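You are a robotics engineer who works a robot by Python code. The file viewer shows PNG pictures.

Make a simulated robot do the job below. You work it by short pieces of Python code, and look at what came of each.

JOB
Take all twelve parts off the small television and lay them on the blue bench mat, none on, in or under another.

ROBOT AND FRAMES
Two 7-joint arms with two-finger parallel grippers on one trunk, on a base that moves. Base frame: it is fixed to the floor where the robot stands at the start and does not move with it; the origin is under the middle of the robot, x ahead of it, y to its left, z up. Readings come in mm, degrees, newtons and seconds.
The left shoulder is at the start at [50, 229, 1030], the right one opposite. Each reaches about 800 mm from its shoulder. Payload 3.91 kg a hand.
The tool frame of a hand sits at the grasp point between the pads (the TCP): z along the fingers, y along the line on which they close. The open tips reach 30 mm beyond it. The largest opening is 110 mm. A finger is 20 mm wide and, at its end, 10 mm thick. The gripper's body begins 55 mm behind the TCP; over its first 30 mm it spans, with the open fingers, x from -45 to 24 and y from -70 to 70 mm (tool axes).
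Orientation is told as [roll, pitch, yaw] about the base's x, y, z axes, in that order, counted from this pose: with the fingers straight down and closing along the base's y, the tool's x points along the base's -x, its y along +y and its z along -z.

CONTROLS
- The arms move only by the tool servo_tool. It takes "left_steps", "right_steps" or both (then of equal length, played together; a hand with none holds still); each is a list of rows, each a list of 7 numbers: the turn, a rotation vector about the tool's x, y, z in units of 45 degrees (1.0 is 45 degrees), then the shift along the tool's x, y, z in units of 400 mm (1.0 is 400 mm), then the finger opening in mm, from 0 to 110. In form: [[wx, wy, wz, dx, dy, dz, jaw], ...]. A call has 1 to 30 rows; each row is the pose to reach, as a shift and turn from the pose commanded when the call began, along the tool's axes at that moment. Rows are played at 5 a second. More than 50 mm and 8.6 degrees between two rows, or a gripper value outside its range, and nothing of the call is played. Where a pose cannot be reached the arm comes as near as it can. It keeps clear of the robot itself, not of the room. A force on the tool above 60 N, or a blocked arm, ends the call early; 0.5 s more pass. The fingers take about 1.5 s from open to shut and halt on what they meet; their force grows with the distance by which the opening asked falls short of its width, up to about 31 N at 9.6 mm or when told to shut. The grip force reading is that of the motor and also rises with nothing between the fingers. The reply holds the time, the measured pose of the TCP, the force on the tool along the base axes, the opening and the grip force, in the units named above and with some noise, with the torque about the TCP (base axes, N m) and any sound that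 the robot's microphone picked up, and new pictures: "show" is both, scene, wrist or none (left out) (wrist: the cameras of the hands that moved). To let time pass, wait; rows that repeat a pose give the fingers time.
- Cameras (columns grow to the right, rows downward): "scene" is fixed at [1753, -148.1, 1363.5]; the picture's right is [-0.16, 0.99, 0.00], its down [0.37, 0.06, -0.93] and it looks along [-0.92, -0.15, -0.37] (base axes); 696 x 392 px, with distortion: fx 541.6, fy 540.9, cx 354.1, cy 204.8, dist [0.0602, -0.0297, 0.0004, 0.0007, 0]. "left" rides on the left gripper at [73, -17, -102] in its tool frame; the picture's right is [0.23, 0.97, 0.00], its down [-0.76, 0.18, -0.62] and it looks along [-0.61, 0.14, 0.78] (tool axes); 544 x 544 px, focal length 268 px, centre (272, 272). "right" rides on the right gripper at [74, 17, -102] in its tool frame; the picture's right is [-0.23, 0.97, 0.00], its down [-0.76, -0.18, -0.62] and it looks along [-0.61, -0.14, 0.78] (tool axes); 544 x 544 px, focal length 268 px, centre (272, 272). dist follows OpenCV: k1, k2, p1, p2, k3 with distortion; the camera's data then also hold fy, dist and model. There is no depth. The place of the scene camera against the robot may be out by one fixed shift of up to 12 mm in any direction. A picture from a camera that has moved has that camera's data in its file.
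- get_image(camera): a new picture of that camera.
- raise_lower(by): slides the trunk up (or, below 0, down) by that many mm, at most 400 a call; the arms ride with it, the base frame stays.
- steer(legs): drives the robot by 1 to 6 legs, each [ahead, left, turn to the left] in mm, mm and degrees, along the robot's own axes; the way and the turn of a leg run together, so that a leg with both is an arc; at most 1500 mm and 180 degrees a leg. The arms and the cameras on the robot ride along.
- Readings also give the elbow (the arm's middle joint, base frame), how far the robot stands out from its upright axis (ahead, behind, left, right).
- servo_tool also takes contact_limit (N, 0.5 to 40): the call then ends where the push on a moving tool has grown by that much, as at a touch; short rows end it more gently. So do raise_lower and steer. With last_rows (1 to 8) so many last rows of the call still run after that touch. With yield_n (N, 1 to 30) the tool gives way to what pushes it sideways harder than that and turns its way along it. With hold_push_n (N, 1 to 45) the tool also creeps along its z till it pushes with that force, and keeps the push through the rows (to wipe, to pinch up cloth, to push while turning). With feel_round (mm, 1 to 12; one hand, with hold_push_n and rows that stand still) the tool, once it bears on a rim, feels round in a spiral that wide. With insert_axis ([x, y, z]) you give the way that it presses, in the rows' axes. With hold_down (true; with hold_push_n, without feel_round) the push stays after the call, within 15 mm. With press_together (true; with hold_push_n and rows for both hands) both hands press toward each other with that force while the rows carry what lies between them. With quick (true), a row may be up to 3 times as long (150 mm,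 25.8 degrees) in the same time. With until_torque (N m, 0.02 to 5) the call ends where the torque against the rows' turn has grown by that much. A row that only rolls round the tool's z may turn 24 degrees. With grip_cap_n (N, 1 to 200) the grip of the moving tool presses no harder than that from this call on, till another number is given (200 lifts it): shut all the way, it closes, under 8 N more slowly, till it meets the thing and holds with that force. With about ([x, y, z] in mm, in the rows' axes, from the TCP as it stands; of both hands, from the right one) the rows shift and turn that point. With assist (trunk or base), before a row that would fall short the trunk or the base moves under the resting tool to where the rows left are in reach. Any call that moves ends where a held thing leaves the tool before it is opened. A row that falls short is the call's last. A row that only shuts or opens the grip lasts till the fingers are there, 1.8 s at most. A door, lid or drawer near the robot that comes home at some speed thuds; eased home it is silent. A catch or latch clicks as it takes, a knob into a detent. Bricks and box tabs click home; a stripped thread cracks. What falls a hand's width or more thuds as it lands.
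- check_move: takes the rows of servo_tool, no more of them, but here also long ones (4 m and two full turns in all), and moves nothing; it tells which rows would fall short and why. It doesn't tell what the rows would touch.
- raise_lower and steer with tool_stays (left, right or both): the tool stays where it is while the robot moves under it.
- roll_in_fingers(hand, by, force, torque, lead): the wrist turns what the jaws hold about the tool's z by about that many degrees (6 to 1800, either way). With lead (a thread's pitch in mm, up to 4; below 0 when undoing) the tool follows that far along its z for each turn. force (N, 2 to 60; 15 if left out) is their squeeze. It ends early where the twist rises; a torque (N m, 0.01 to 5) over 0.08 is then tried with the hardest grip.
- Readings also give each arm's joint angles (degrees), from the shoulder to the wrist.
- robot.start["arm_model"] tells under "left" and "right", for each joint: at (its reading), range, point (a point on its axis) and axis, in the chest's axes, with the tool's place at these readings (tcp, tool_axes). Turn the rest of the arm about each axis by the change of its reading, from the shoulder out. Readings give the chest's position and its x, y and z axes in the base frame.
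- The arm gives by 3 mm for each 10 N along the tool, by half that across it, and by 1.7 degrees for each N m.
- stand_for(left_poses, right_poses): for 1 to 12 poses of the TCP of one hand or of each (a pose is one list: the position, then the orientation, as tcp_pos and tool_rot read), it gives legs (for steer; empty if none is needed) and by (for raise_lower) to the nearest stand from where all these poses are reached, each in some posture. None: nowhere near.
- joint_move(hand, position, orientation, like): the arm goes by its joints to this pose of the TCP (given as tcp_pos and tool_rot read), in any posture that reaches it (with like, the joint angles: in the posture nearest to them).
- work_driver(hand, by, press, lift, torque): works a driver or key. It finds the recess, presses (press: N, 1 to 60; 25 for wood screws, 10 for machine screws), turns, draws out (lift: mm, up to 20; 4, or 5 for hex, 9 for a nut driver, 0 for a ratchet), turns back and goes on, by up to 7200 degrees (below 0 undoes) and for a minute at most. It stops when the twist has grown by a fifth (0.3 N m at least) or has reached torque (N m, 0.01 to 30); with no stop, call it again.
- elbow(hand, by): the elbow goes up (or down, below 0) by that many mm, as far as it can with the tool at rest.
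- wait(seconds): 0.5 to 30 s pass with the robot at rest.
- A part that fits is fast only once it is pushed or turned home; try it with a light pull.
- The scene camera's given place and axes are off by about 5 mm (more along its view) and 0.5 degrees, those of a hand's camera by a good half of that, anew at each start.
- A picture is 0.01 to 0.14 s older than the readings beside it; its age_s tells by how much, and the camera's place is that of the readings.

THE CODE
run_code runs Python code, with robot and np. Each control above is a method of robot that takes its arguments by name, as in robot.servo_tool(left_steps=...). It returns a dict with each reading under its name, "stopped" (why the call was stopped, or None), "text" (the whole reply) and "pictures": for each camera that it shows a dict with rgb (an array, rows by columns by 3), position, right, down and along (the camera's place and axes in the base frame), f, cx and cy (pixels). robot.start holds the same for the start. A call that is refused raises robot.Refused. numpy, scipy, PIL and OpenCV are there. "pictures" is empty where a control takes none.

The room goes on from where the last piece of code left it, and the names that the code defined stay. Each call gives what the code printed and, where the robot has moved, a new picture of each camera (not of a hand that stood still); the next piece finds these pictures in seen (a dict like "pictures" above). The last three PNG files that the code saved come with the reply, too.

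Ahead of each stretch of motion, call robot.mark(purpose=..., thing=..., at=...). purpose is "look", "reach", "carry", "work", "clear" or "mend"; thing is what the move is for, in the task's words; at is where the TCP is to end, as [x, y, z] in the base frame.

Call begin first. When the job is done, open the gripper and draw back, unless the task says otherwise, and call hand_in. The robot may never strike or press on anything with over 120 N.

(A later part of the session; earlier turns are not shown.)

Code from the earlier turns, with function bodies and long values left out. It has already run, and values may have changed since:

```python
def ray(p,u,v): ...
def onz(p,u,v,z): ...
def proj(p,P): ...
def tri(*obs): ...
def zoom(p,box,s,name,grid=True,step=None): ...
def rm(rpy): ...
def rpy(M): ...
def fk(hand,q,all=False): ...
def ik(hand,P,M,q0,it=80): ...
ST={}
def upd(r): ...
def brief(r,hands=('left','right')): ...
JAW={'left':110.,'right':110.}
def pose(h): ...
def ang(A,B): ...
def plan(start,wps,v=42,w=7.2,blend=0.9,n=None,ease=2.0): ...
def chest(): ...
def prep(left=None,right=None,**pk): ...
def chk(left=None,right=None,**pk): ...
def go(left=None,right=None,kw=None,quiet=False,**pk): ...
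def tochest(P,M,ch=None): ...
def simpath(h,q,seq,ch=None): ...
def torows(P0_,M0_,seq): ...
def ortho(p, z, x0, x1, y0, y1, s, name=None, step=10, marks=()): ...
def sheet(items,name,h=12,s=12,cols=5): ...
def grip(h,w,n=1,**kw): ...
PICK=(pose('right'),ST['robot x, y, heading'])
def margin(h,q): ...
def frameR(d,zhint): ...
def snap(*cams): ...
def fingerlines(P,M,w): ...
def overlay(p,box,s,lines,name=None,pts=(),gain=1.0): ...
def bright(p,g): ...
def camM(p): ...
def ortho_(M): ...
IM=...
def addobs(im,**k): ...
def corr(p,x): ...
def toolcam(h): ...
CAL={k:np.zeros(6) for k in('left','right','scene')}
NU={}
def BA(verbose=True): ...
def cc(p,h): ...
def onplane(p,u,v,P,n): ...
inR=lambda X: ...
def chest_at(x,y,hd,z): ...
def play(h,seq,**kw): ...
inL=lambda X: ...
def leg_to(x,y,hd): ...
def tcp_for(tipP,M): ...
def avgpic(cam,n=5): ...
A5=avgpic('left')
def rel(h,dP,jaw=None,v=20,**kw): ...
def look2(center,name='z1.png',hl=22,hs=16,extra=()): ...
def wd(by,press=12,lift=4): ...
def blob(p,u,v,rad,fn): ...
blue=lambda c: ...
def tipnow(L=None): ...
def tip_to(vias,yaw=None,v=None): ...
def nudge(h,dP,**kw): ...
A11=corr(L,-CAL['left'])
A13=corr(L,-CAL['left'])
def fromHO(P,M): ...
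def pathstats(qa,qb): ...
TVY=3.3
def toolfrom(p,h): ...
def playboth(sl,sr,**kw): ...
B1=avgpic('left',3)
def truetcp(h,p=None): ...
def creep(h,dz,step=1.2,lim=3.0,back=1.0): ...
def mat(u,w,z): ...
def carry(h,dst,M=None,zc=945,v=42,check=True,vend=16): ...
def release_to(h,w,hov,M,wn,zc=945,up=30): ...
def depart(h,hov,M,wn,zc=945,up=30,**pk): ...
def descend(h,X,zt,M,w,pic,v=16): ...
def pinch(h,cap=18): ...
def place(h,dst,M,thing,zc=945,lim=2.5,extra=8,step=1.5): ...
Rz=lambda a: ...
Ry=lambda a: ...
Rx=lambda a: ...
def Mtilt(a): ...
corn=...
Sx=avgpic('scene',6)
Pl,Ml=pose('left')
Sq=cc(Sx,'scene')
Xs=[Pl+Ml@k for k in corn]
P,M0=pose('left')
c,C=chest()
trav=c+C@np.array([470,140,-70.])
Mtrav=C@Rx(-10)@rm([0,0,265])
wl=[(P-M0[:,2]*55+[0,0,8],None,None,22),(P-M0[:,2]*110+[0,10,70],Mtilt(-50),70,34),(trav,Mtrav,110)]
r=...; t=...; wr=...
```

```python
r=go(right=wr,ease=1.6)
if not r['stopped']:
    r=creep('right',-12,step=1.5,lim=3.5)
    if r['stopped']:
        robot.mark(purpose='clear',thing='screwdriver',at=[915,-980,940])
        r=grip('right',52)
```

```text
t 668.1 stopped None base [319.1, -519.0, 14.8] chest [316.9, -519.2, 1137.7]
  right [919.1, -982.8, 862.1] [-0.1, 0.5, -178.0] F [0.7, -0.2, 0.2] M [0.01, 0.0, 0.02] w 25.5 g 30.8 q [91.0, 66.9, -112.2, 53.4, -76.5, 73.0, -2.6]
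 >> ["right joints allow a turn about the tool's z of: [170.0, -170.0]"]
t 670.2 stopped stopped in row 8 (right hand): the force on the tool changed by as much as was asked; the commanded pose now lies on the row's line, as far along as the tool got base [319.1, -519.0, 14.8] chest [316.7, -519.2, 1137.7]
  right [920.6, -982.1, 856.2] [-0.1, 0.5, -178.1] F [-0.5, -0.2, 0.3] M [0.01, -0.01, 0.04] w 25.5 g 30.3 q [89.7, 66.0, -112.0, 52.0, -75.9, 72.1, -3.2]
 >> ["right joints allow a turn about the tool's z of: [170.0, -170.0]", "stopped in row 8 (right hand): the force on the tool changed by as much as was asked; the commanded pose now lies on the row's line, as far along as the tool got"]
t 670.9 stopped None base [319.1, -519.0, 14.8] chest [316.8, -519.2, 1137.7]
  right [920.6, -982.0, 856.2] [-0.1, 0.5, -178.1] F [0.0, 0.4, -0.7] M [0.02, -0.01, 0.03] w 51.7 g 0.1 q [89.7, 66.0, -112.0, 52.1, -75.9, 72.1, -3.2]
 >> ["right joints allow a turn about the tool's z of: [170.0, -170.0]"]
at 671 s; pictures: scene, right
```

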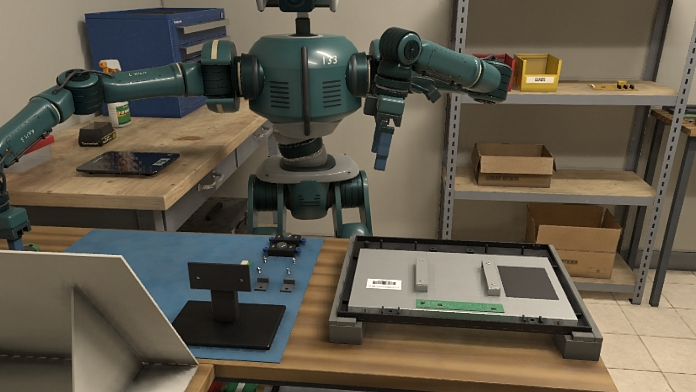

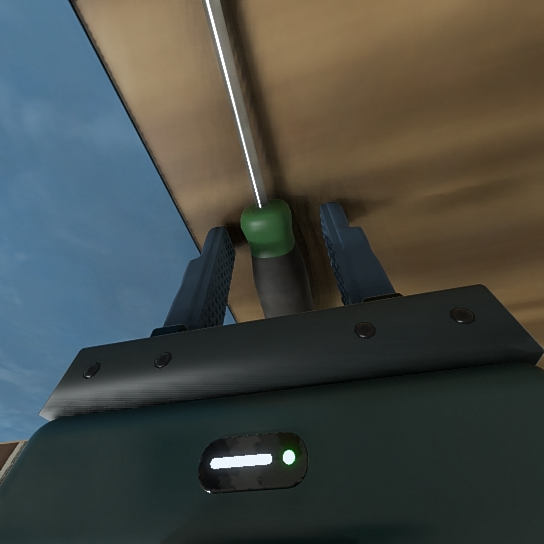

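```python
RL=np.array([892.0,-46.3,886.]); RR=np.array([898.9,-166.1,886.]); PCEN=(RL+RR)/2
TILT=12
def grasp_poses(cen,yaw,tilt=TILT,back=0):
    # cen: middle between the rails at the rails' top; tips about 11 mm under the top
    out={}
    for h,s in (('left',1),('right',-1)):
        M=Rz(yaw)@Rx(-s*tilt)@rm([0,0,-90*s]); tip=np.array(cen,float)+Rz(yaw)@np.array([0,s*60.,-10.5])
        out[h]=(tip-M[:,2]*(30+back),M)
    return out
gp=grasp_poses(PCEN,TVY); print({h:(v[0].round(1),v[1][:,2].round(2),v[1][:,0].round(2),rpy(v[1]).round(1)) for h,v in gp.items()})
DST=mat(128,354,886-49+0)
qs={'left':ST['left_joint angles'],'right':[93,38,-73,95,-80,100,145]}
for nm,cen,bases in (('pick',PCEN,[(320,-110,3),(320,-60,-4),(315,-20,-8)]),('place',DST+[0,0,0],[(316,-520,-15),(316,-530,-8),(316,-530,-20),(316,-540,0)])):
    for b in bases:
        for zc in (1130,):
            ch=chest_at(*b,zc); gp=grasp_poses(cen,TVY)
            print(nm,b,zc,[(h,ik(h,*tochest(*gp[h],ch),qs[h],200)[0].round().tolist(),round(ik(h,*tochest(*gp[h],ch),qs[h],200)[1],1)) for h in gp])
for cen in (PCEN,DST):
    gp=grasp_poses(cen,TVY)
    print(robot.stand_for(left_poses=[[*map(float,gp['left'][0]),*map(float,rpy(gp['left'][1]))]],right_poses=[[*map(float,gp['right'][0]),*map(float,rpy(gp['right'][1]))]])['text'])
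```

```text
{'left': (array([891.6, -40.1, 904.8]), array([ 0.01, -0.21, -0.98]), array([-0.06,  0.98, -0.21]), array([  0. , -12. , -86.7])), 'right': (array([ 899.3, -172.3,  904.8]), array([-0.01,  0.21, -0.98]), array([ 0.06, -0.98, -0.21]), array([  0. , -12. ,  93.3]))}
pick (320, -110, 3) 1130 [('left', [81.0, 14.0, -81.0, 61.0, -93.0, 83.0, 136.0], np.float64(0.0)), ('right', [80.0, 21.0, -80.0, 65.0, -92.0, 84.0, 132.0], np.float64(0.0))]
pick (320, -60, -4) 1130 [('left', [80.0, 18.0, -81.0, 67.0, -94.0, 82.0, 145.0], np.float64(0.0)), ('right', [81.0, 15.0, -80.0, 57.0, -91.0, 85.0, 123.0], np.float64(0.1))]
pick (315, -20, -8) 1130 [('left', [81.0, 18.0, -81.0, 66.0, -94.0, 82.0, 148.0], np.float64(0.0)), ('right', [82.0, 12.0, -80.0, 49.0, -91.0, 86.0, 115.0], np.float64(0.1))]
place (316, -520, -15) 1130 [('left', [76.0, 12.0, -86.0, 74.0, -101.0, 76.0, 170.0], np.float64(0.1)), ('right', [75.0, 28.0, -81.0, 67.0, -91.0, 83.0, 109.0], np.float64(0.2))]
place (316, -530, -8) 1130 [('left', [77.0, 3.0, -86.0, 66.0, -100.0, 76.0, 164.0], np.float64(0.0)), ('right', [74.0, 39.0, -80.0, 77.0, -91.0, 82.0, 115.0], np.float64(0.0))]
place (316, -530, -20) 1130 [('left', [65.0, 19.0, -70.0, 82.0, -113.0, 86.0, 171.0], np.float64(0.0)), ('right', [76.0, 18.0, -82.0, 59.0, -92.0, 83.0, 106.0], np.float64(0.0))]
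place (316, -540, 0) 1130 [('left', [77.0, -8.0, -87.0, 56.0, -99.0, 76.0, 157.0], np.float64(0.0)), ('right', [72.0, 52.0, -79.0, 87.0, -91.0, 80.0, 120.0], np.float64(0.0))]
legs: [[150.0, 450.0, 0.0], [0.0, 0.0, -15.0]]
by: 0.0
legs: [[0.0, 0.0, -30.0]]
by: -100.0
at 671 s; pictures: scene
```

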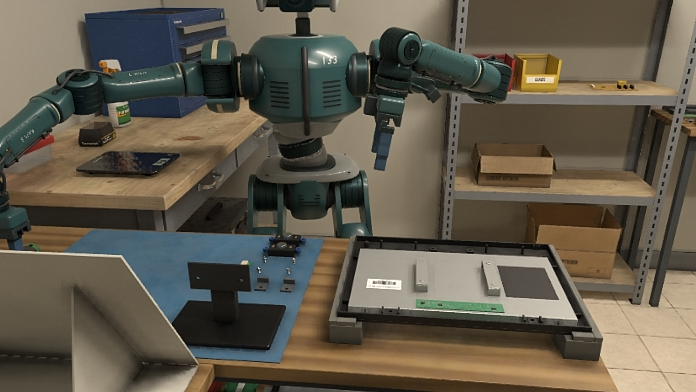

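```python
BP=(322,-62,-4)
c,C=chest(); cb,Cb=chest_at(*BP,c[2])
def rebase(P,M,frm,to): return to[0]+to[1]@(frm[1].T@(P-frm[0])),to[1]@frm[1].T@M
gp=grasp_poses(PCEN+[0,0,65],TVY)
pre={h:rebase(*gp[h],(cb,Cb),(c,C)) for h in gp}; print({h:v[0].round() for h,v in pre.items()})
Pr,Mr=pose('right')
wr=[(Pr+[0,0,35],None,None,22),(Pr+[-25,30,140],None,70,36),([880,-600,1000],Rz(-65)@Mr,110),(pre['right'][0],pre['right'][1],110,34)]
wl=[(pre['left'][0],pre['left'][1],110)]
t=chk(left=wl,right=wr,ease=1.6)
if 'every row is in reach' in t:
    robot.mark(purpose='reach',thing='panel',at=[float(x) for x in grasp_poses(PCEN,TVY)['right'][0]])
    r=go(left=wl,right=wr,ease=1.6)
    if not r['stopped']:
        lg=leg_to(*BP); print(lg)
        r=upd(robot.steer(legs=[lg])); brief(r)
        QL=avgpic('left',3); QR=avgpic('right',3); QS=avgpic('scene',4)
        print(truetcp('left',QL),truetcp('right',QR))
        def railbox(c_): 
            k=[c_+Rz(TVY)@np.array([a,b,0]) for a,b in((-50,-10),(50,-10),(50,10),(-50,10))]; return [(k[i],k[(i+1)%4]) for i in range(4)]
        overlay(cc(QL,'left'),(130,100,430,300),4,railbox(RL)+railbox(RR),'z1.png')
        overlay(cc(QR,'right'),(130,100,430,300),4,railbox(RL)+railbox(RR),'z2.png')
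        zoom(QS,(0,215,120,275),8,'z3.png')
```

```text
{'left': array([ 849., -314.,  970.]), 'right': array([ 899., -437.,  970.])}
21 rows: every row is in reach
t 675.6 stopped None base [319.1, -519.0, 14.8] chest [316.9, -519.0, 1137.8]
  left [847.5, -314.8, 969.6] [-0.1, -11.8, -68.1] F [-0.1, -0.8, 0.5] M [0.01, 0.0, -0.05] w 109.3 g 0.0 q [85.8, 18.6, -78.9, 68.2, -90.7, 87.7, 146.0]
  right [899.4, -437.7, 969.7] [0.3, -12.0, 112.0] F [-0.7, 0.3, 0.5] M [0.01, 0.01, -0.01] w 109.4 g 0.0 q [96.8, 15.7, -100.1, 58.0, -69.7, 80.0, 123.0]
 >> ["left joints allow a turn about the tool's z of: [310.0, -20.0]", "right joints allow a turn about the tool's z of: [50.0, -290.0]"]
[46.10116050691965, 456.74510617589743, -18.8]
t 680.2 stopped None base [317.1, -59.2, -3.7] chest [318.2, -60.1, 1137.7]
  left [885.3, -38.2, 969.5] [-0.1, -11.9, -86.6] F [-0.2, -0.6, -0.2] M [-0.01, 0.02, 0.01] w 109.3 g 0.1 q [85.8, 18.7, -78.9, 68.2, -90.6, 87.7, 146.1]
  right [896.5, -170.0, 969.1] [0.2, -12.2, 93.6] F [0.2, 0.6, 0.0] M [-0.01, 0.0, 0.03] w 109.4 g 0.0 q [96.8, 15.8, -100.1, 58.2, -69.8, 79.9, 123.1]
[885.43110286 -36.38389798 969.39121603] [ 894.83243491 -170.94166144  969.31281013]
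at 680 s; pictures: scene, right, left, z1.png, z2.png, z3.png
```

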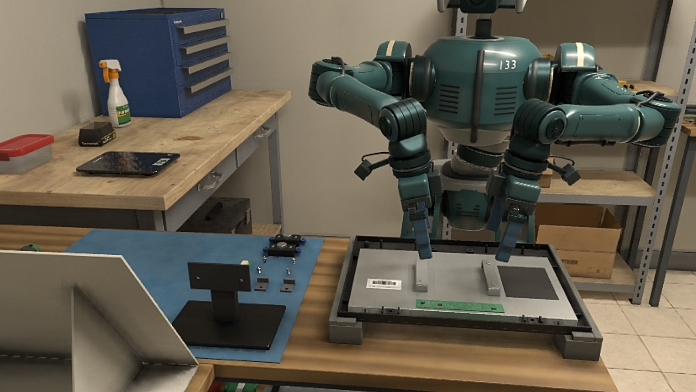

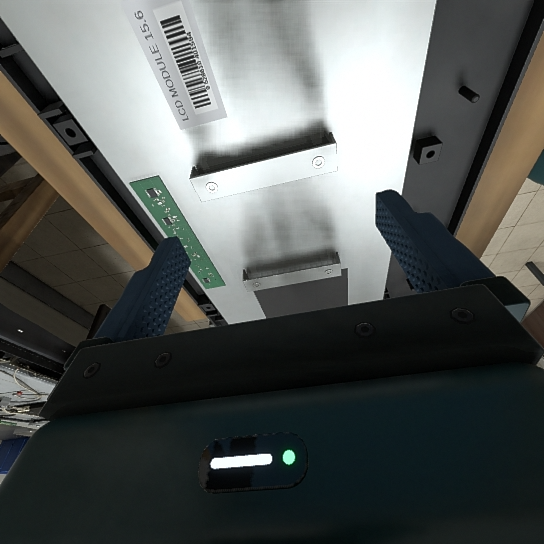

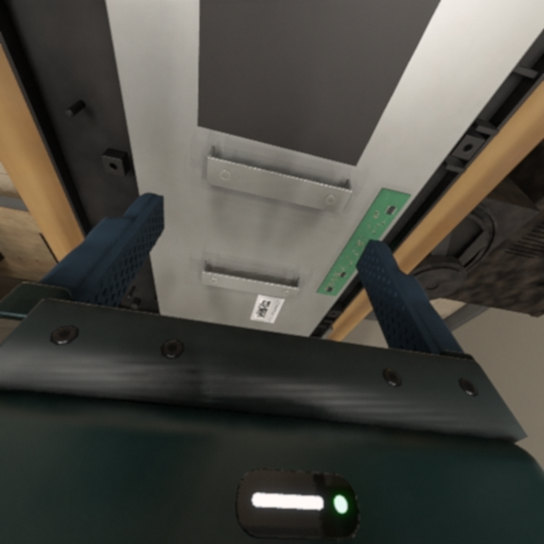

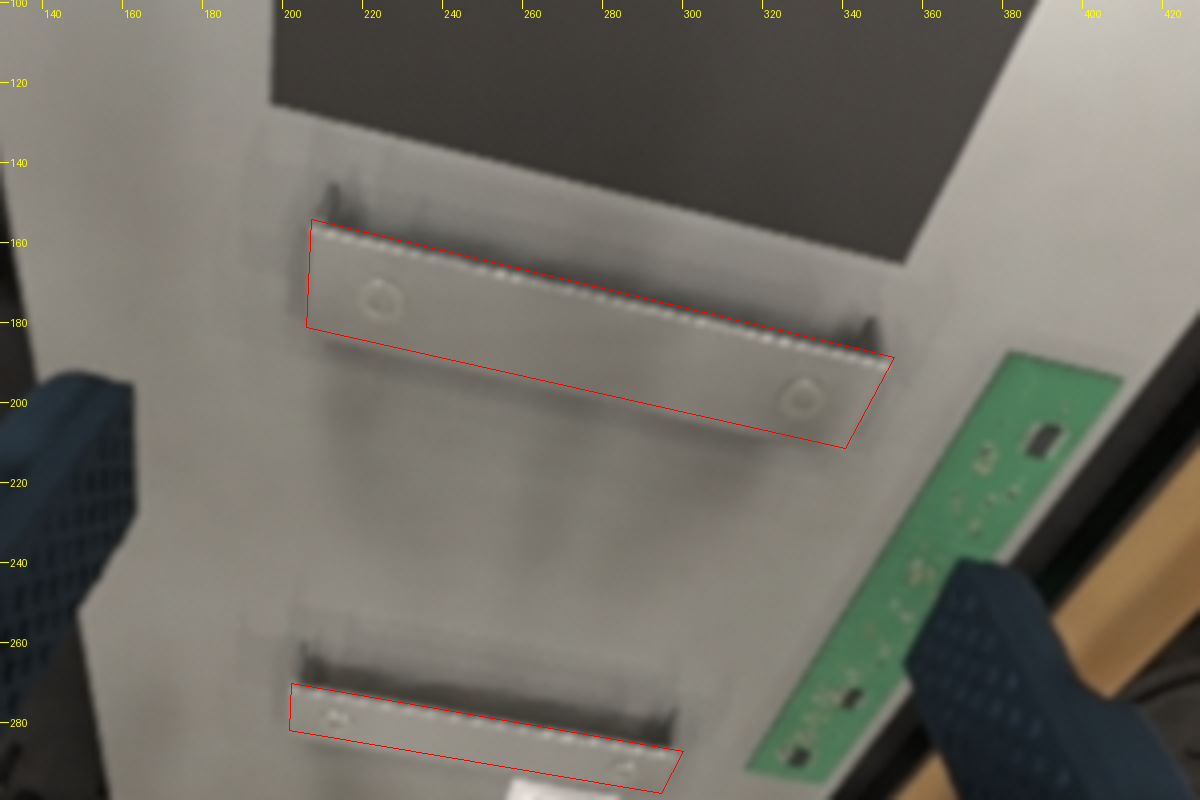

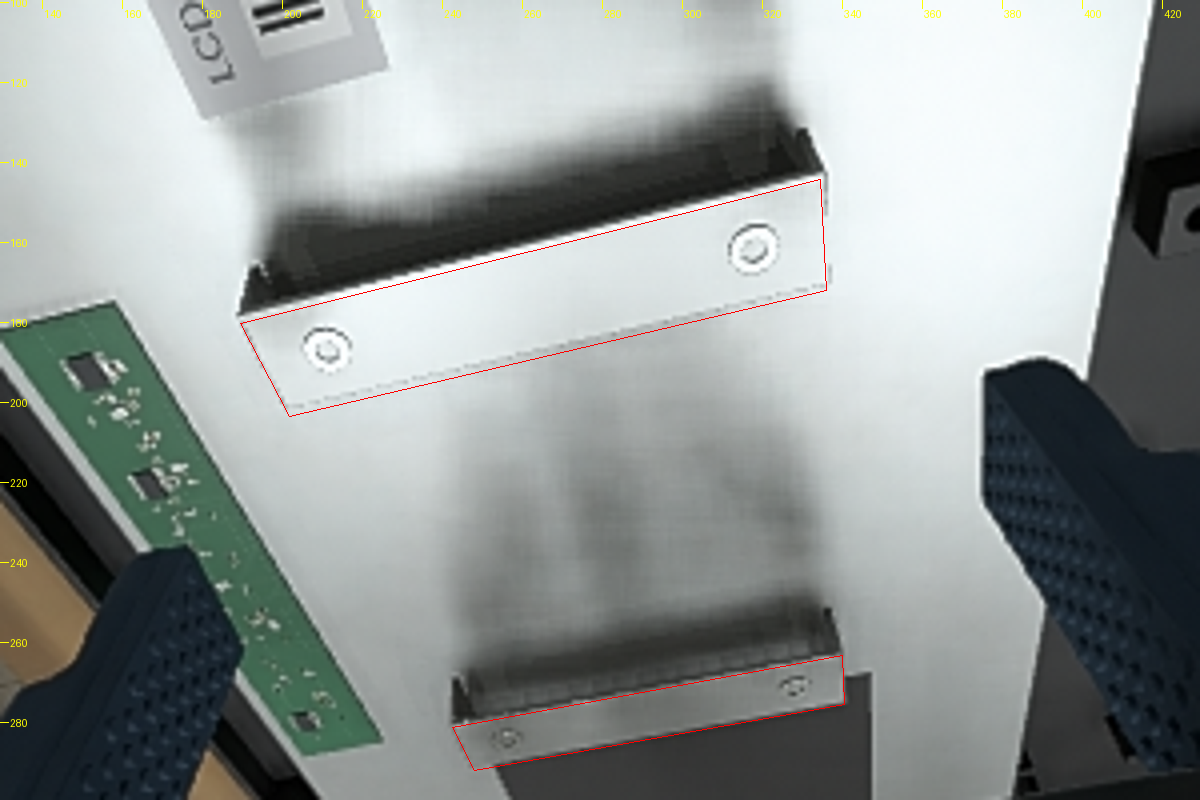

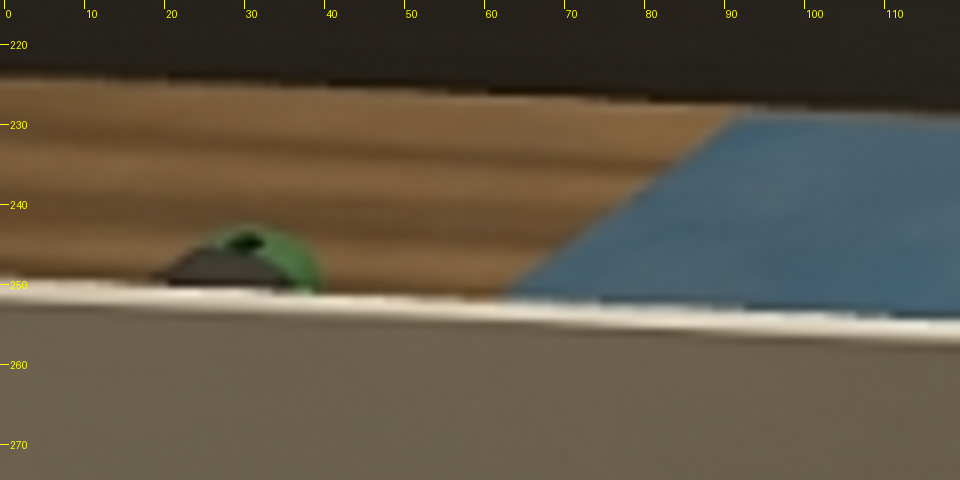

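```python
c,C=chest(); gp=grasp_poses(PCEN,TVY)
DSTC=mat(128,356,886-37)   # panel's underside is about 13 mm under its back
for b in [(316,-545,-4),(316,-530,-4),(316,-530,-10),(300,-545,-4),(316,-520,-15)]:
    for dz in (0,):
        ch=chest_at(*b,c[2]+dz); gd=grasp_poses(DSTC,TVY); gh=grasp_poses(DSTC+[0,0,110],TVY)
        W={h:[(*gp[h],110),(gp[h][0]+[0,0,80],gp[h][1],110),(*rebase(*gh[h],ch,(c,C)),110),(*rebase(*gd[h],ch,(c,C)),110)] for h in gp}
        print(b,dz,end=' '); chk(left=W['left'],right=W['right'])
```

```text
(316, -545, -4) 0 13 rows: every row is in reach
(316, -530, -4) 0 13 rows: every row is in reach
(316, -530, -10) 0 12 rows: every row is in reach
(300, -545, -4) 0 12 rows: every row is in reach
(316, -520, -15) 0 11 rows: every row is in reach
at 680 s; pictures: scene
```

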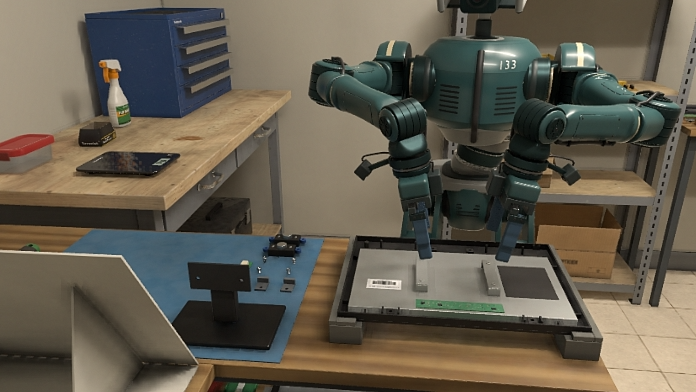

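```python
gp=grasp_poses(PCEN,TVY); W={}
for h,Q_ in (('left',QL),('right',QR)):
    P,M0=pose(h); dP=gp[h][0]-truetcp(h,Q_)+(np.array([0.3,0,0.3]) if h=='left' else np.array([-0.6,-0.8,0.3]))
    W[h]=[(P+[dP[0],dP[1],dP[2]+32],gp[h][1],110,20),(P+dP+[0,0,6],gp[h][1],110,13),(P+dP,gp[h][1],110,6)]
r=go(left=W['left'],right=W['right'],ease=1.0)
QL2=avgpic('left',2); QR2=avgpic('right',2); print(truetcp('left',QL2)-gp['left'][0],truetcp('right',QR2)-gp['right'][0])
zoom(bright(QL2,1.4),(130,160,430,300),4,'z1.png'); zoom(QR2,(130,160,430,300),4,'z2.png'); zoom(avgpic('scene',4),(390,220,540,310),8,'z3.png')
```

```text
t 681.7 stopped None base [317.2, -59.0, -3.7] chest [318.2, -59.8, 1137.7]
  left [892.6, -41.8, 905.0] [-0.1, -11.9, -86.6] F [-0.3, -0.3, -0.8] M [-0.02, 0.0, 0.01] w 109.3 g 0.1 q [80.2, 17.0, -81.3, 64.7, -93.8, 81.6, 143.5]
  right [899.8, -172.2, 905.2] [0.2, -11.7, 93.0] F [0.7, 0.2, -0.6] M [-0.01, -0.03, 0.03] w 109.4 g 0.1 q [90.8, 14.7, -102.1, 55.7, -72.4, 74.5, 121.4]
 >> ["left joints allow a turn about the tool's z of: [310.0, -30.0]", "right joints allow a turn about the tool's z of: [50.0, -290.0]"]
[ 0.45786156 -0.8923908  -1.12210654] [ 0.88665999 -0.67721083 -1.26967954]
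at 682 s; pictures: scene, right, left, z1.png, z2.png, z3.png
```

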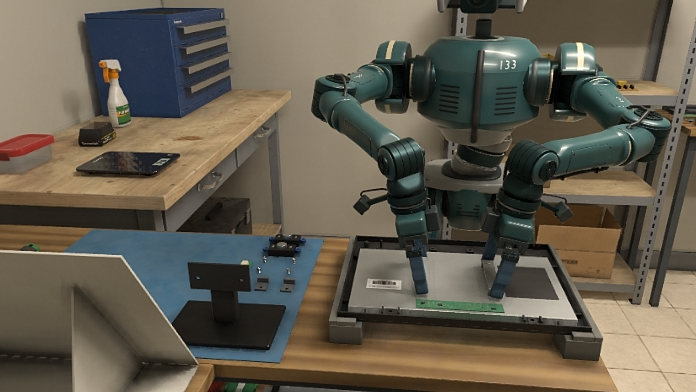

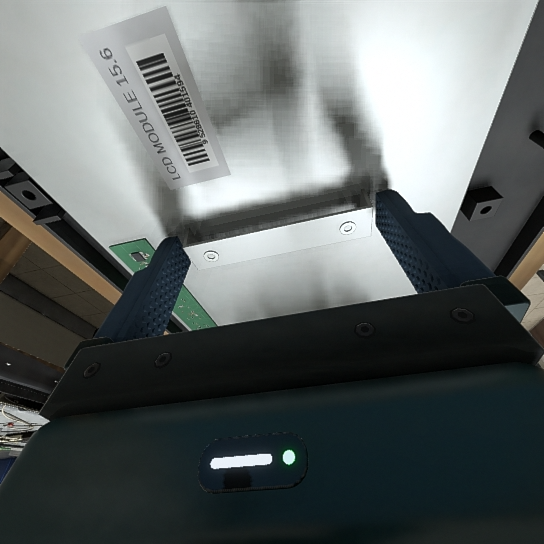

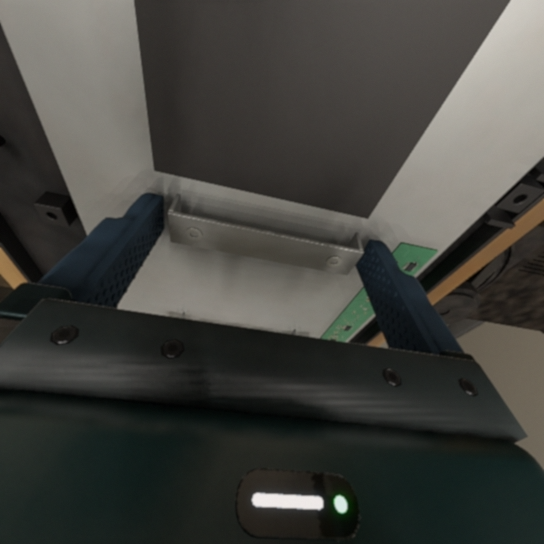

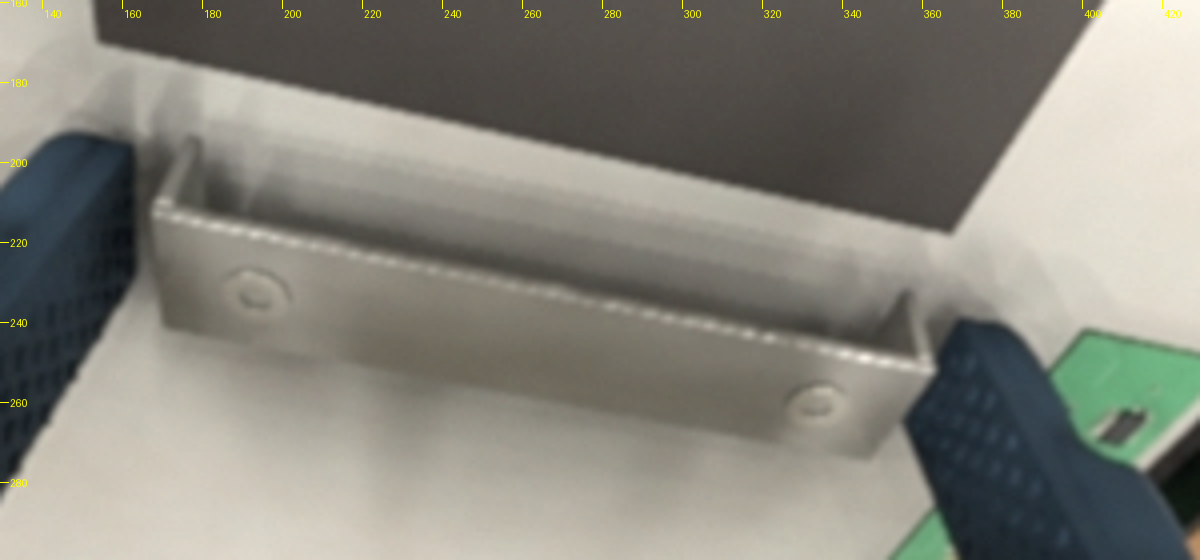

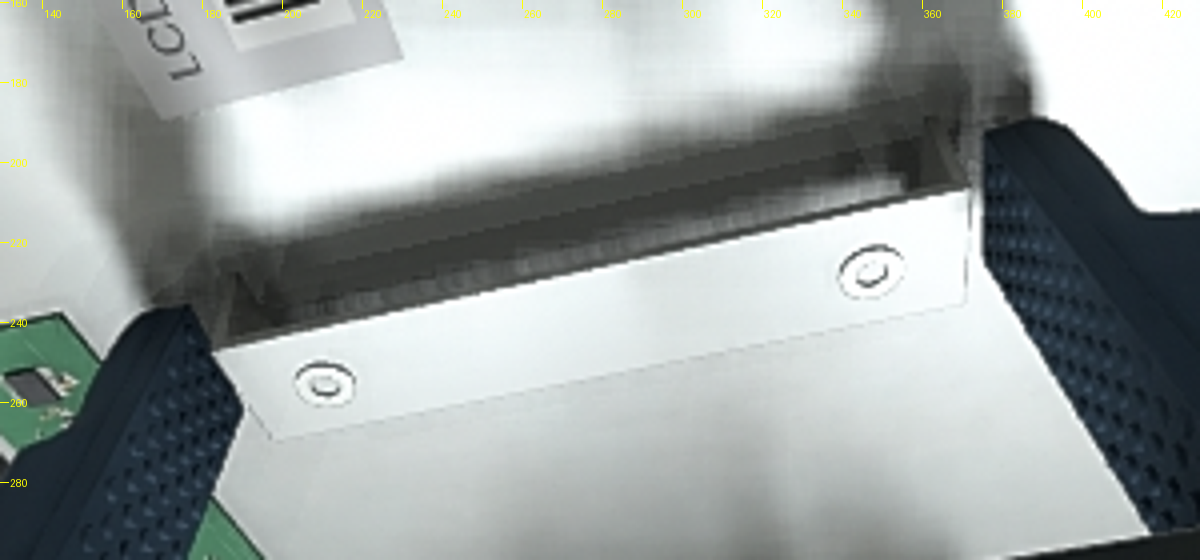

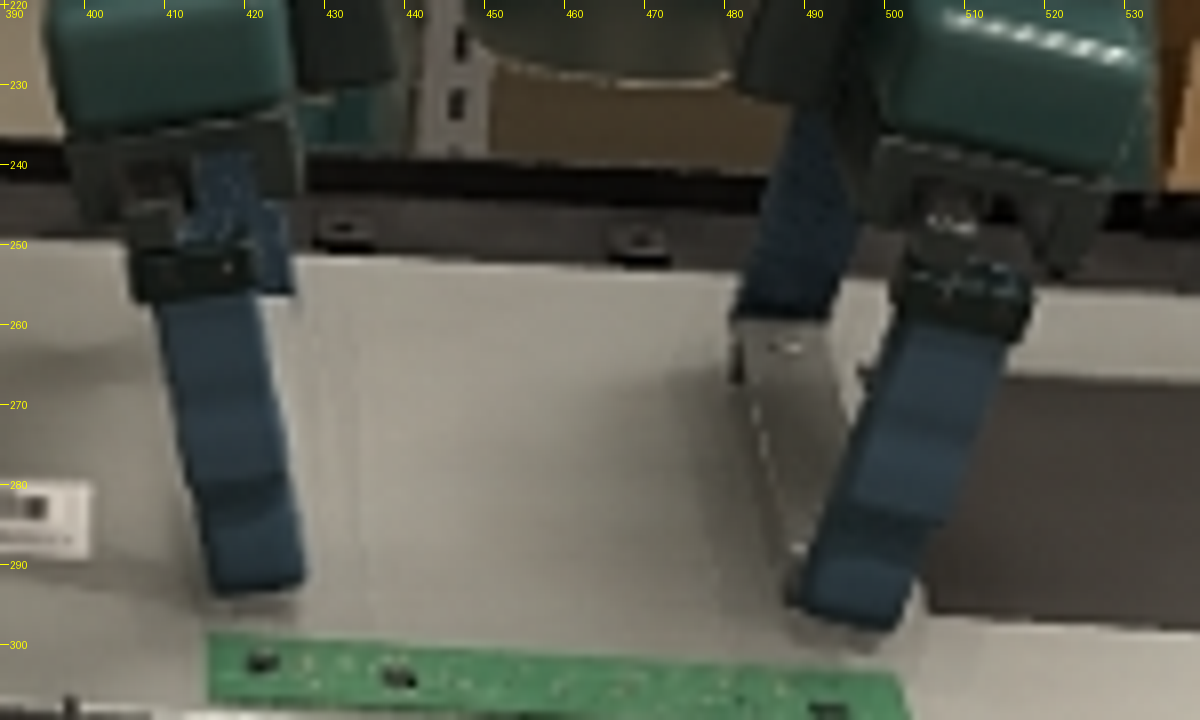

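```python
r=upd(robot.servo_tool(left_steps=[[0,0,0,0,0,0,0.]],right_steps=[[0,0,0,0,0,0,0.]],grip_cap_n=200)); JAW.update(left=0.,right=0.); brief(r)
GR={h:pose(h) for h in('left','right')}
def creep2(dz,step,lim):
    n=int(np.ceil(abs(dz)/step)); rows={}
    for h in('left','right'):
        P,M=pose(h); u=M.T@np.array([0,0,dz]); rows[h+'_steps']=[[0,0,0,*[float(x) for x in u*(i+1)/n/400],JAW[h]] for i in range(n)]
    r=upd(robot.servo_tool(**rows,contact_limit=lim)); brief(r)
    print([l for l in r['text'].split('\n') if not l.startswith(('t:','left','right','trunk travel','robot x','stands out','chest'))]); return r
if all(95<r[h+'_grip_width']<103 and r[h+'_grasp_force']>25 for h in('left','right')):
    robot.mark(purpose='work',thing='panel',at=[892,-42,930])
    r=creep2(25,3,14)
    zoom(avgpic('scene',4),(325,215,610,365),5,'z1.png')
```

```text
t 683.0 stopped None base [317.2, -59.0, -3.7] chest [318.3, -59.8, 1137.7]
  left [892.5, -41.7, 905.0] [-0.1, -11.9, -86.6] F [0.7, -0.1, 0.6] M [0.02, 0.05, 0.01] w 100.1 g 30.5 q [80.2, 17.1, -81.3, 64.8, -93.8, 81.6, 143.6]
  right [899.3, -172.1, 905.1] [0.3, -11.7, 93.0] F [1.7, -0.7, 1.3] M [-0.07, 0.33, -0.01] w 99.8 g 31.5 q [90.8, 14.8, -102.1, 55.9, -72.4, 74.5, 121.5]
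t 685.1 stopped None base [317.2, -59.0, -3.7] chest [318.6, -59.9, 1137.7]
  left [893.1, -41.0, 930.3] [0.0, -12.0, -86.8] F [-1.3, 1.1, -3.4] M [-0.02, -0.13, -0.08] w 100.1 g 30.6 q [82.4, 17.4, -80.4, 65.6, -92.8, 83.9, 144.2]
  right [899.6, -172.7, 929.1] [0.1, -11.8, 92.8] F [1.9, 0.2, -3.8] M [0.01, 0.15, -0.07] w 99.8 g 31.2 q [93.1, 15.3, -101.3, 57.1, -71.8, 76.4, 122.5]
[]
at 685 s; pictures: scene, right, left, z1.png
```

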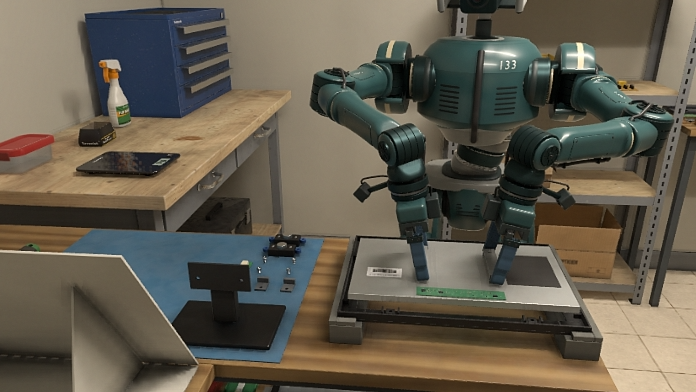

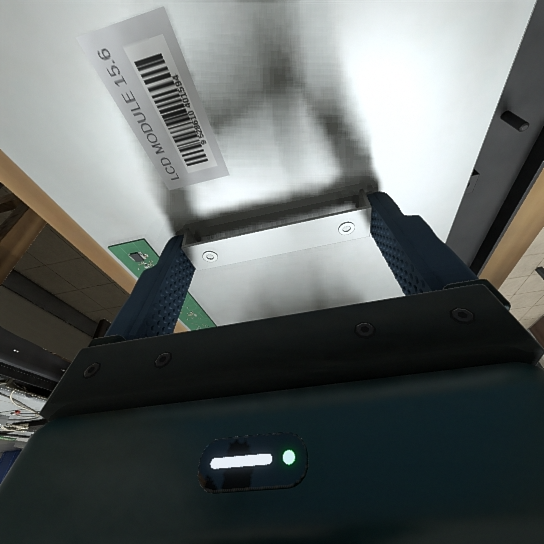

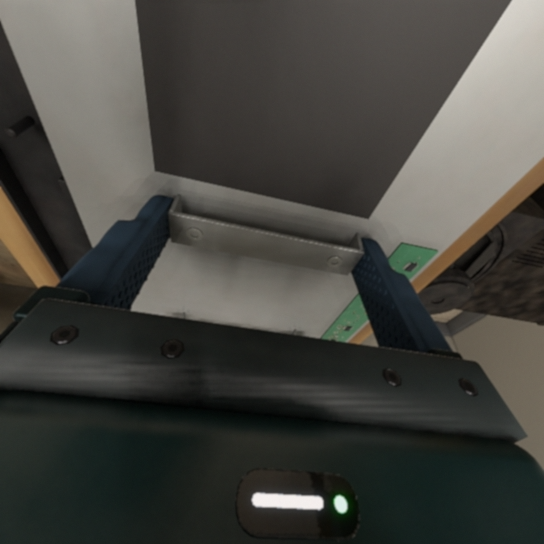

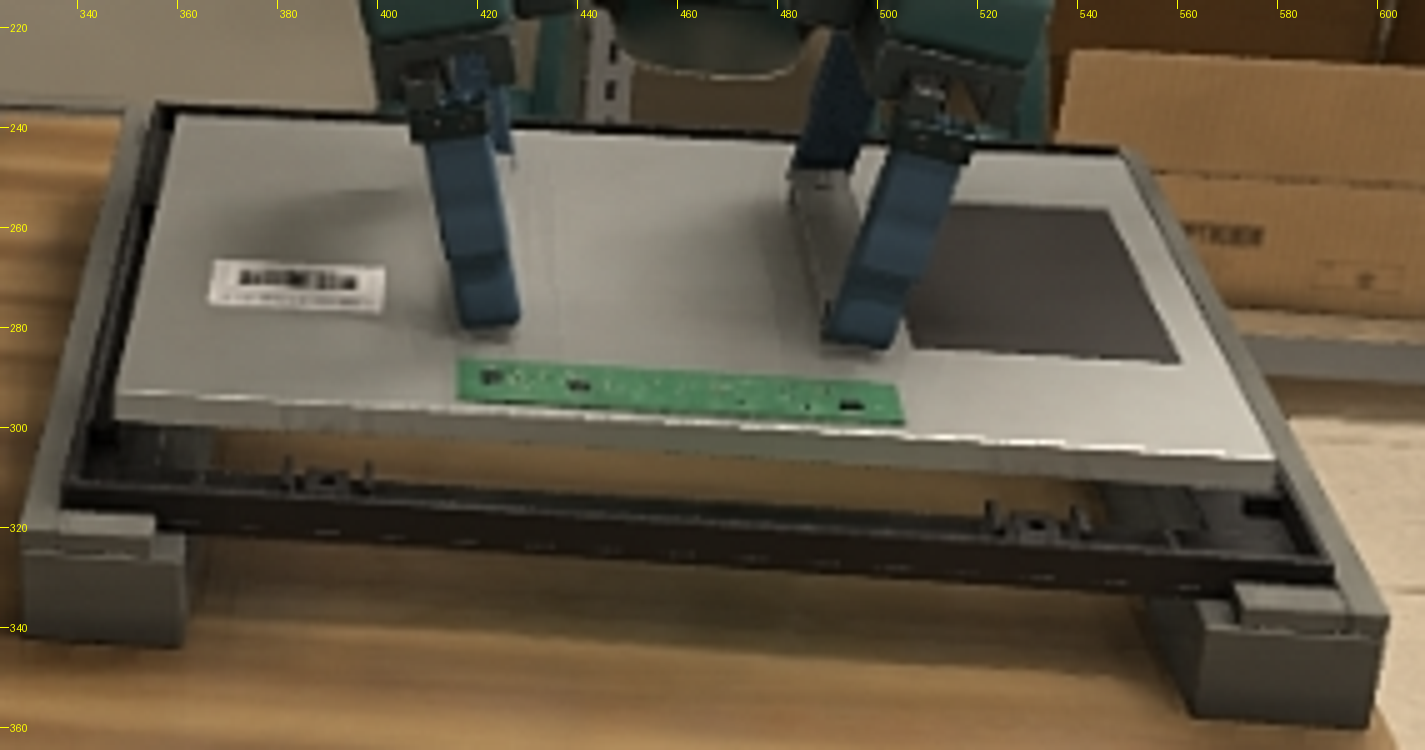

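```python
def both(dPs,vs,**k):
    W={h:[(pose(h)[0]+np.array(d,float),None,None,v) for d,v in zip(dPs,vs)] for h in('left','right')}
    t=chk(left=W['left'],right=W['right'],**k)
    if 'every row is in reach' not in t: return None
    return go(left=W['left'],right=W['right'],**k)
OFF=np.mean([GR[h][0] for h in GR],0)-PCEN
def pcen(): return np.mean([pose(h)[0] for h in('left','right')],0)-OFF
DSTC=mat(128,353,848)
bx,by,bh=ST['robot x, y, heading']; BT=(312,-535,bh)
dP=DSTC-pcen()-np.array([BT[0]-bx,BT[1]-by,0]); dP[2]=35; print(dP)
robot.mark(purpose='carry',thing='panel',at=[float(x) for x in DSTC+(GR['left'][0]-PCEN)])
r=both([[dP[0]*0.1,dP[1]*0.1,30],dP],[20,28],ease=2.0)
if r and not r['stopped'] and all(r[h+'_grip_width']>95 for h in('left','right')):
    lg=leg_to(*BT); print(lg)
    r=upd(robot.steer(legs=[lg])); brief(r); print(pcen(),DSTC)
    QS=avgpic('scene',4); pc=pcen()
    def pbox(c_,z): 
        k=[np.array([c_[0],c_[1],z])+Rz(TVY)@np.array([a,b,0]) for a,b in((-105,-180),(105,-180),(105,180),(-105,180))]; return [(k[i],k[(i+1)%4]) for i in range(4)]
    overlay(cc(QS,'scene'),(0,150,340,370),4,pbox(pc,pc[2]-15)+pbox(pc,822),'z1.png')
```

```text
[ -75.69331216 -158.4255829    35.        ]
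10 rows: every row is in reach
t 687.6 stopped None base [317.2, -59.0, -3.7] chest [318.7, -59.9, 1137.7]
  left [817.7, -199.9, 965.0] [0.0, -11.7, -86.7] F [0.0, -0.9, -3.3] M [0.05, -0.09, -0.01] w 100.1 g 30.2 q [86.5, -2.8, -81.4, 62.9, -93.7, 85.0, 162.2]
  right [825.0, -330.9, 965.2] [0.1, -11.6, 93.2] F [-0.3, 0.6, -3.6] M [-0.08, 0.13, 0.0] w 99.8 g 31.0 q [99.1, 46.1, -101.2, 84.0, -73.1, 80.3, 119.0]
 >> ["left joints allow a turn about the tool's z of: [330.0, -10.0]", "right joints allow a turn about the tool's z of: [50.0, -290.0]"]
[25.528217513392683, -475.3434023004726, 0.0]
t 692.1 stopped None base [316.4, -521.1, -3.3] chest [316.8, -521.7, 1137.5]
  left [817.5, -657.5, 966.0] [0.3, -11.6, -86.0] F [0.6, -2.0, -3.3] M [0.09, -0.13, -0.01] w 100.1 g 30.4 q [86.6, -2.8, -81.4, 62.9, -93.7, 85.0, 162.3]
  right [826.2, -787.6, 963.7] [-0.1, -11.8, 93.6] F [-0.3, 2.3, -3.3] M [-0.17, 0.15, -0.01] w 99.8 g 30.9 q [99.0, 46.3, -101.1, 84.1, -73.0, 80.2, 118.8]
[ 821.4  -721.85  945.8 ] [ 815.00668784 -740.5755829   848.        ]
at 692 s; pictures: scene, right, left, z1.png
```

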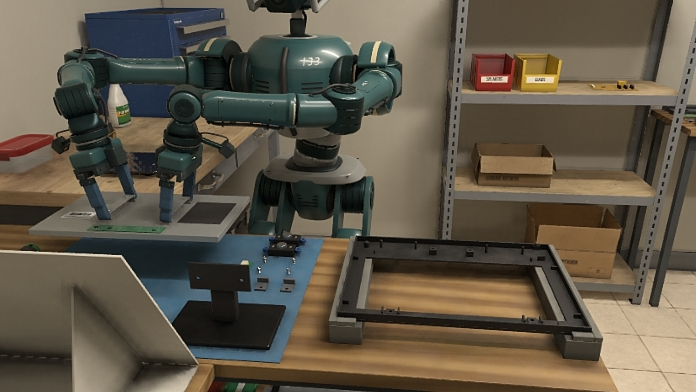

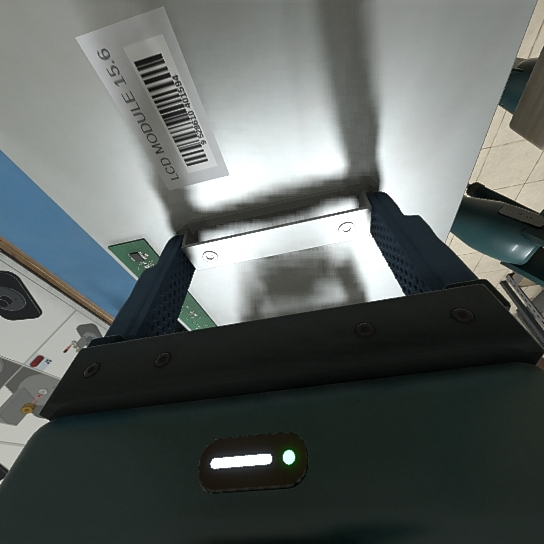

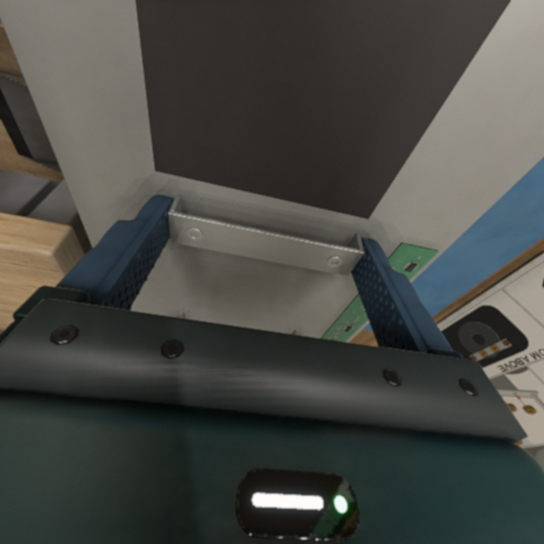

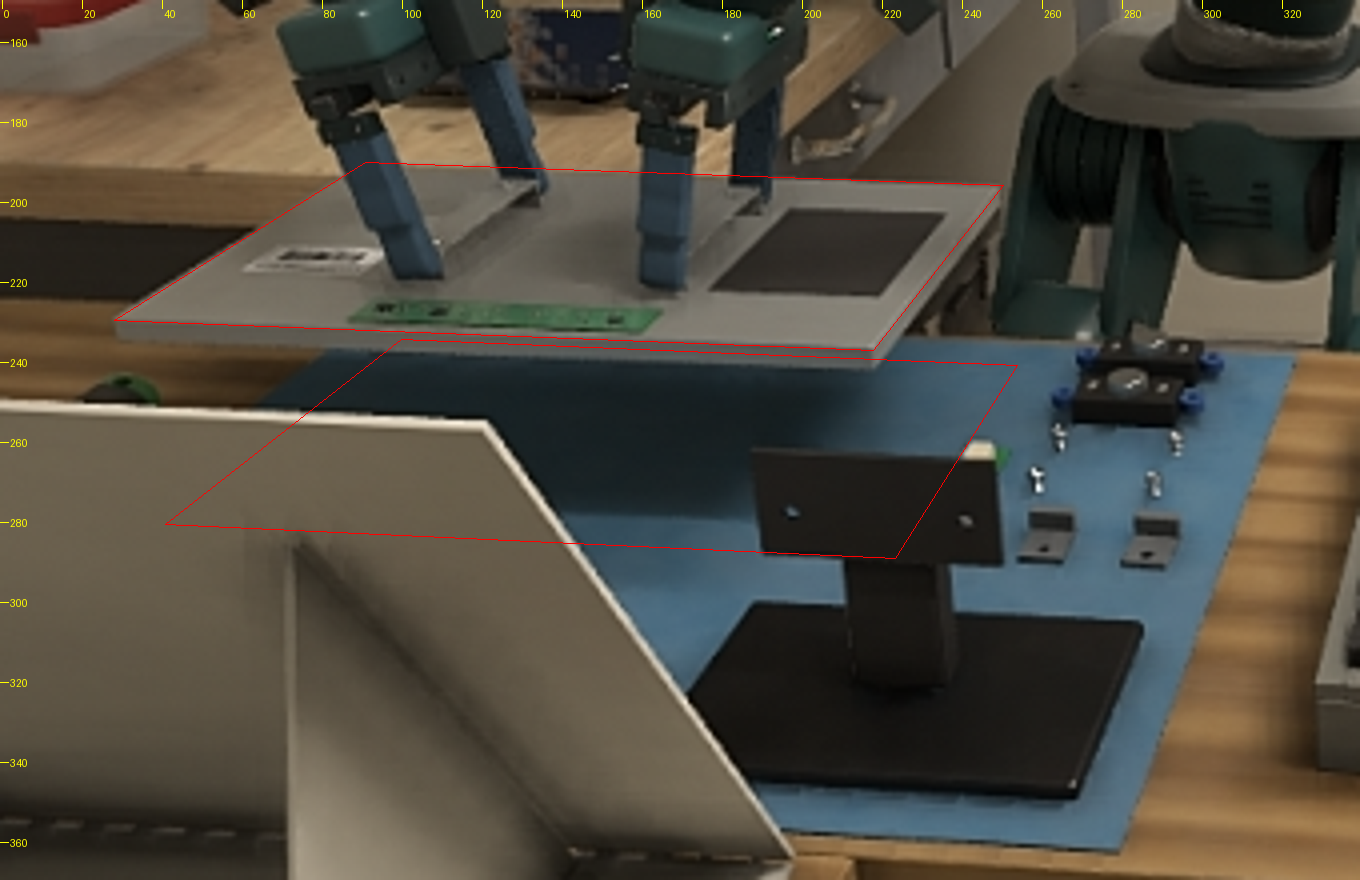

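```python
dP=DSTC-pcen(); print(dP)
r=both([[dP[0],dP[1],-35],[dP[0],dP[1],dP[2]+22],[dP[0],dP[1],dP[2]+7]],[22,22,10],ease=1.6)
QS=avgpic('scene',4); pc=pcen(); print(pc)
overlay(cc(QS,'scene'),(0,190,340,370),4,pbox(pc,pc[2]-15),'z1.png')
if r and not r['stopped'] and np.linalg.norm((pc-DSTC)[:2])<5 and all(r[h+'_contact_force'][2]<-1.5 for h in('left','right')):
    r=creep2(-14,1.5,4.5); print(pcen())
```

```text
[ -6.39331216 -18.7255829  -97.8       ]
7 rows: every row is in reach
t 693.9 stopped None base [316.3, -521.2, -3.3] chest [317.5, -524.1, 1137.8]
  left [811.3, -677.1, 874.5] [0.1, -11.6, -86.3] F [-1.8, 1.4, -4.7] M [0.19, -0.17, -0.1] w 100.1 g 31.0 q [78.4, -6.7, -86.8, 57.6, -98.5, 76.7, 160.7]
  right [819.3, -806.7, 873.5] [-0.2, -12.0, 93.4] F [2.0, -2.3, -2.7] M [-0.01, 0.21, -0.06] w 99.8 g 30.8 q [89.5, 47.9, -103.4, 83.0, -77.5, 70.7, 115.1]
 >> ["left joints allow a turn about the tool's z of: [330.0, -10.0]", "right joints allow a turn about the tool's z of: [60.0, -280.0]"]
[ 814.85 -741.2   854.95]
t 695.8 stopped stopped in row 7 (left hand): the force on the tool changed by as much as was asked; the commanded pose now lies on the row's line, as far along as the tool got base [316.3, -521.2, -3.3] chest [317.5, -524.0, 1137.7]
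  left [810.8, -677.2, 868.9] [0.1, -11.7, -86.2] F [-0.3, 0.4, -3.9] M [0.04, -0.11, -0.11] w 100.1 g 30.5 q [77.9, -6.7, -87.0, 57.4, -98.7, 76.1, 160.5]
  right [819.0, -808.9, 868.5] [-0.1, -11.9, 93.4] F [0.4, -0.7, -3.9] M [-0.07, 0.11, -0.04] w 99.8 g 31.3 q [88.9, 47.9, -103.5, 82.8, -77.8, 70.2, 115.0]
["stopped in row 7 (left hand): the force on the tool changed by as much as was asked; the commanded pose now lies on the row's line, as far along as the tool got"]
[ 814.45 -742.35  849.65]
at 696 s; pictures: scene, right, left, z1.png
```

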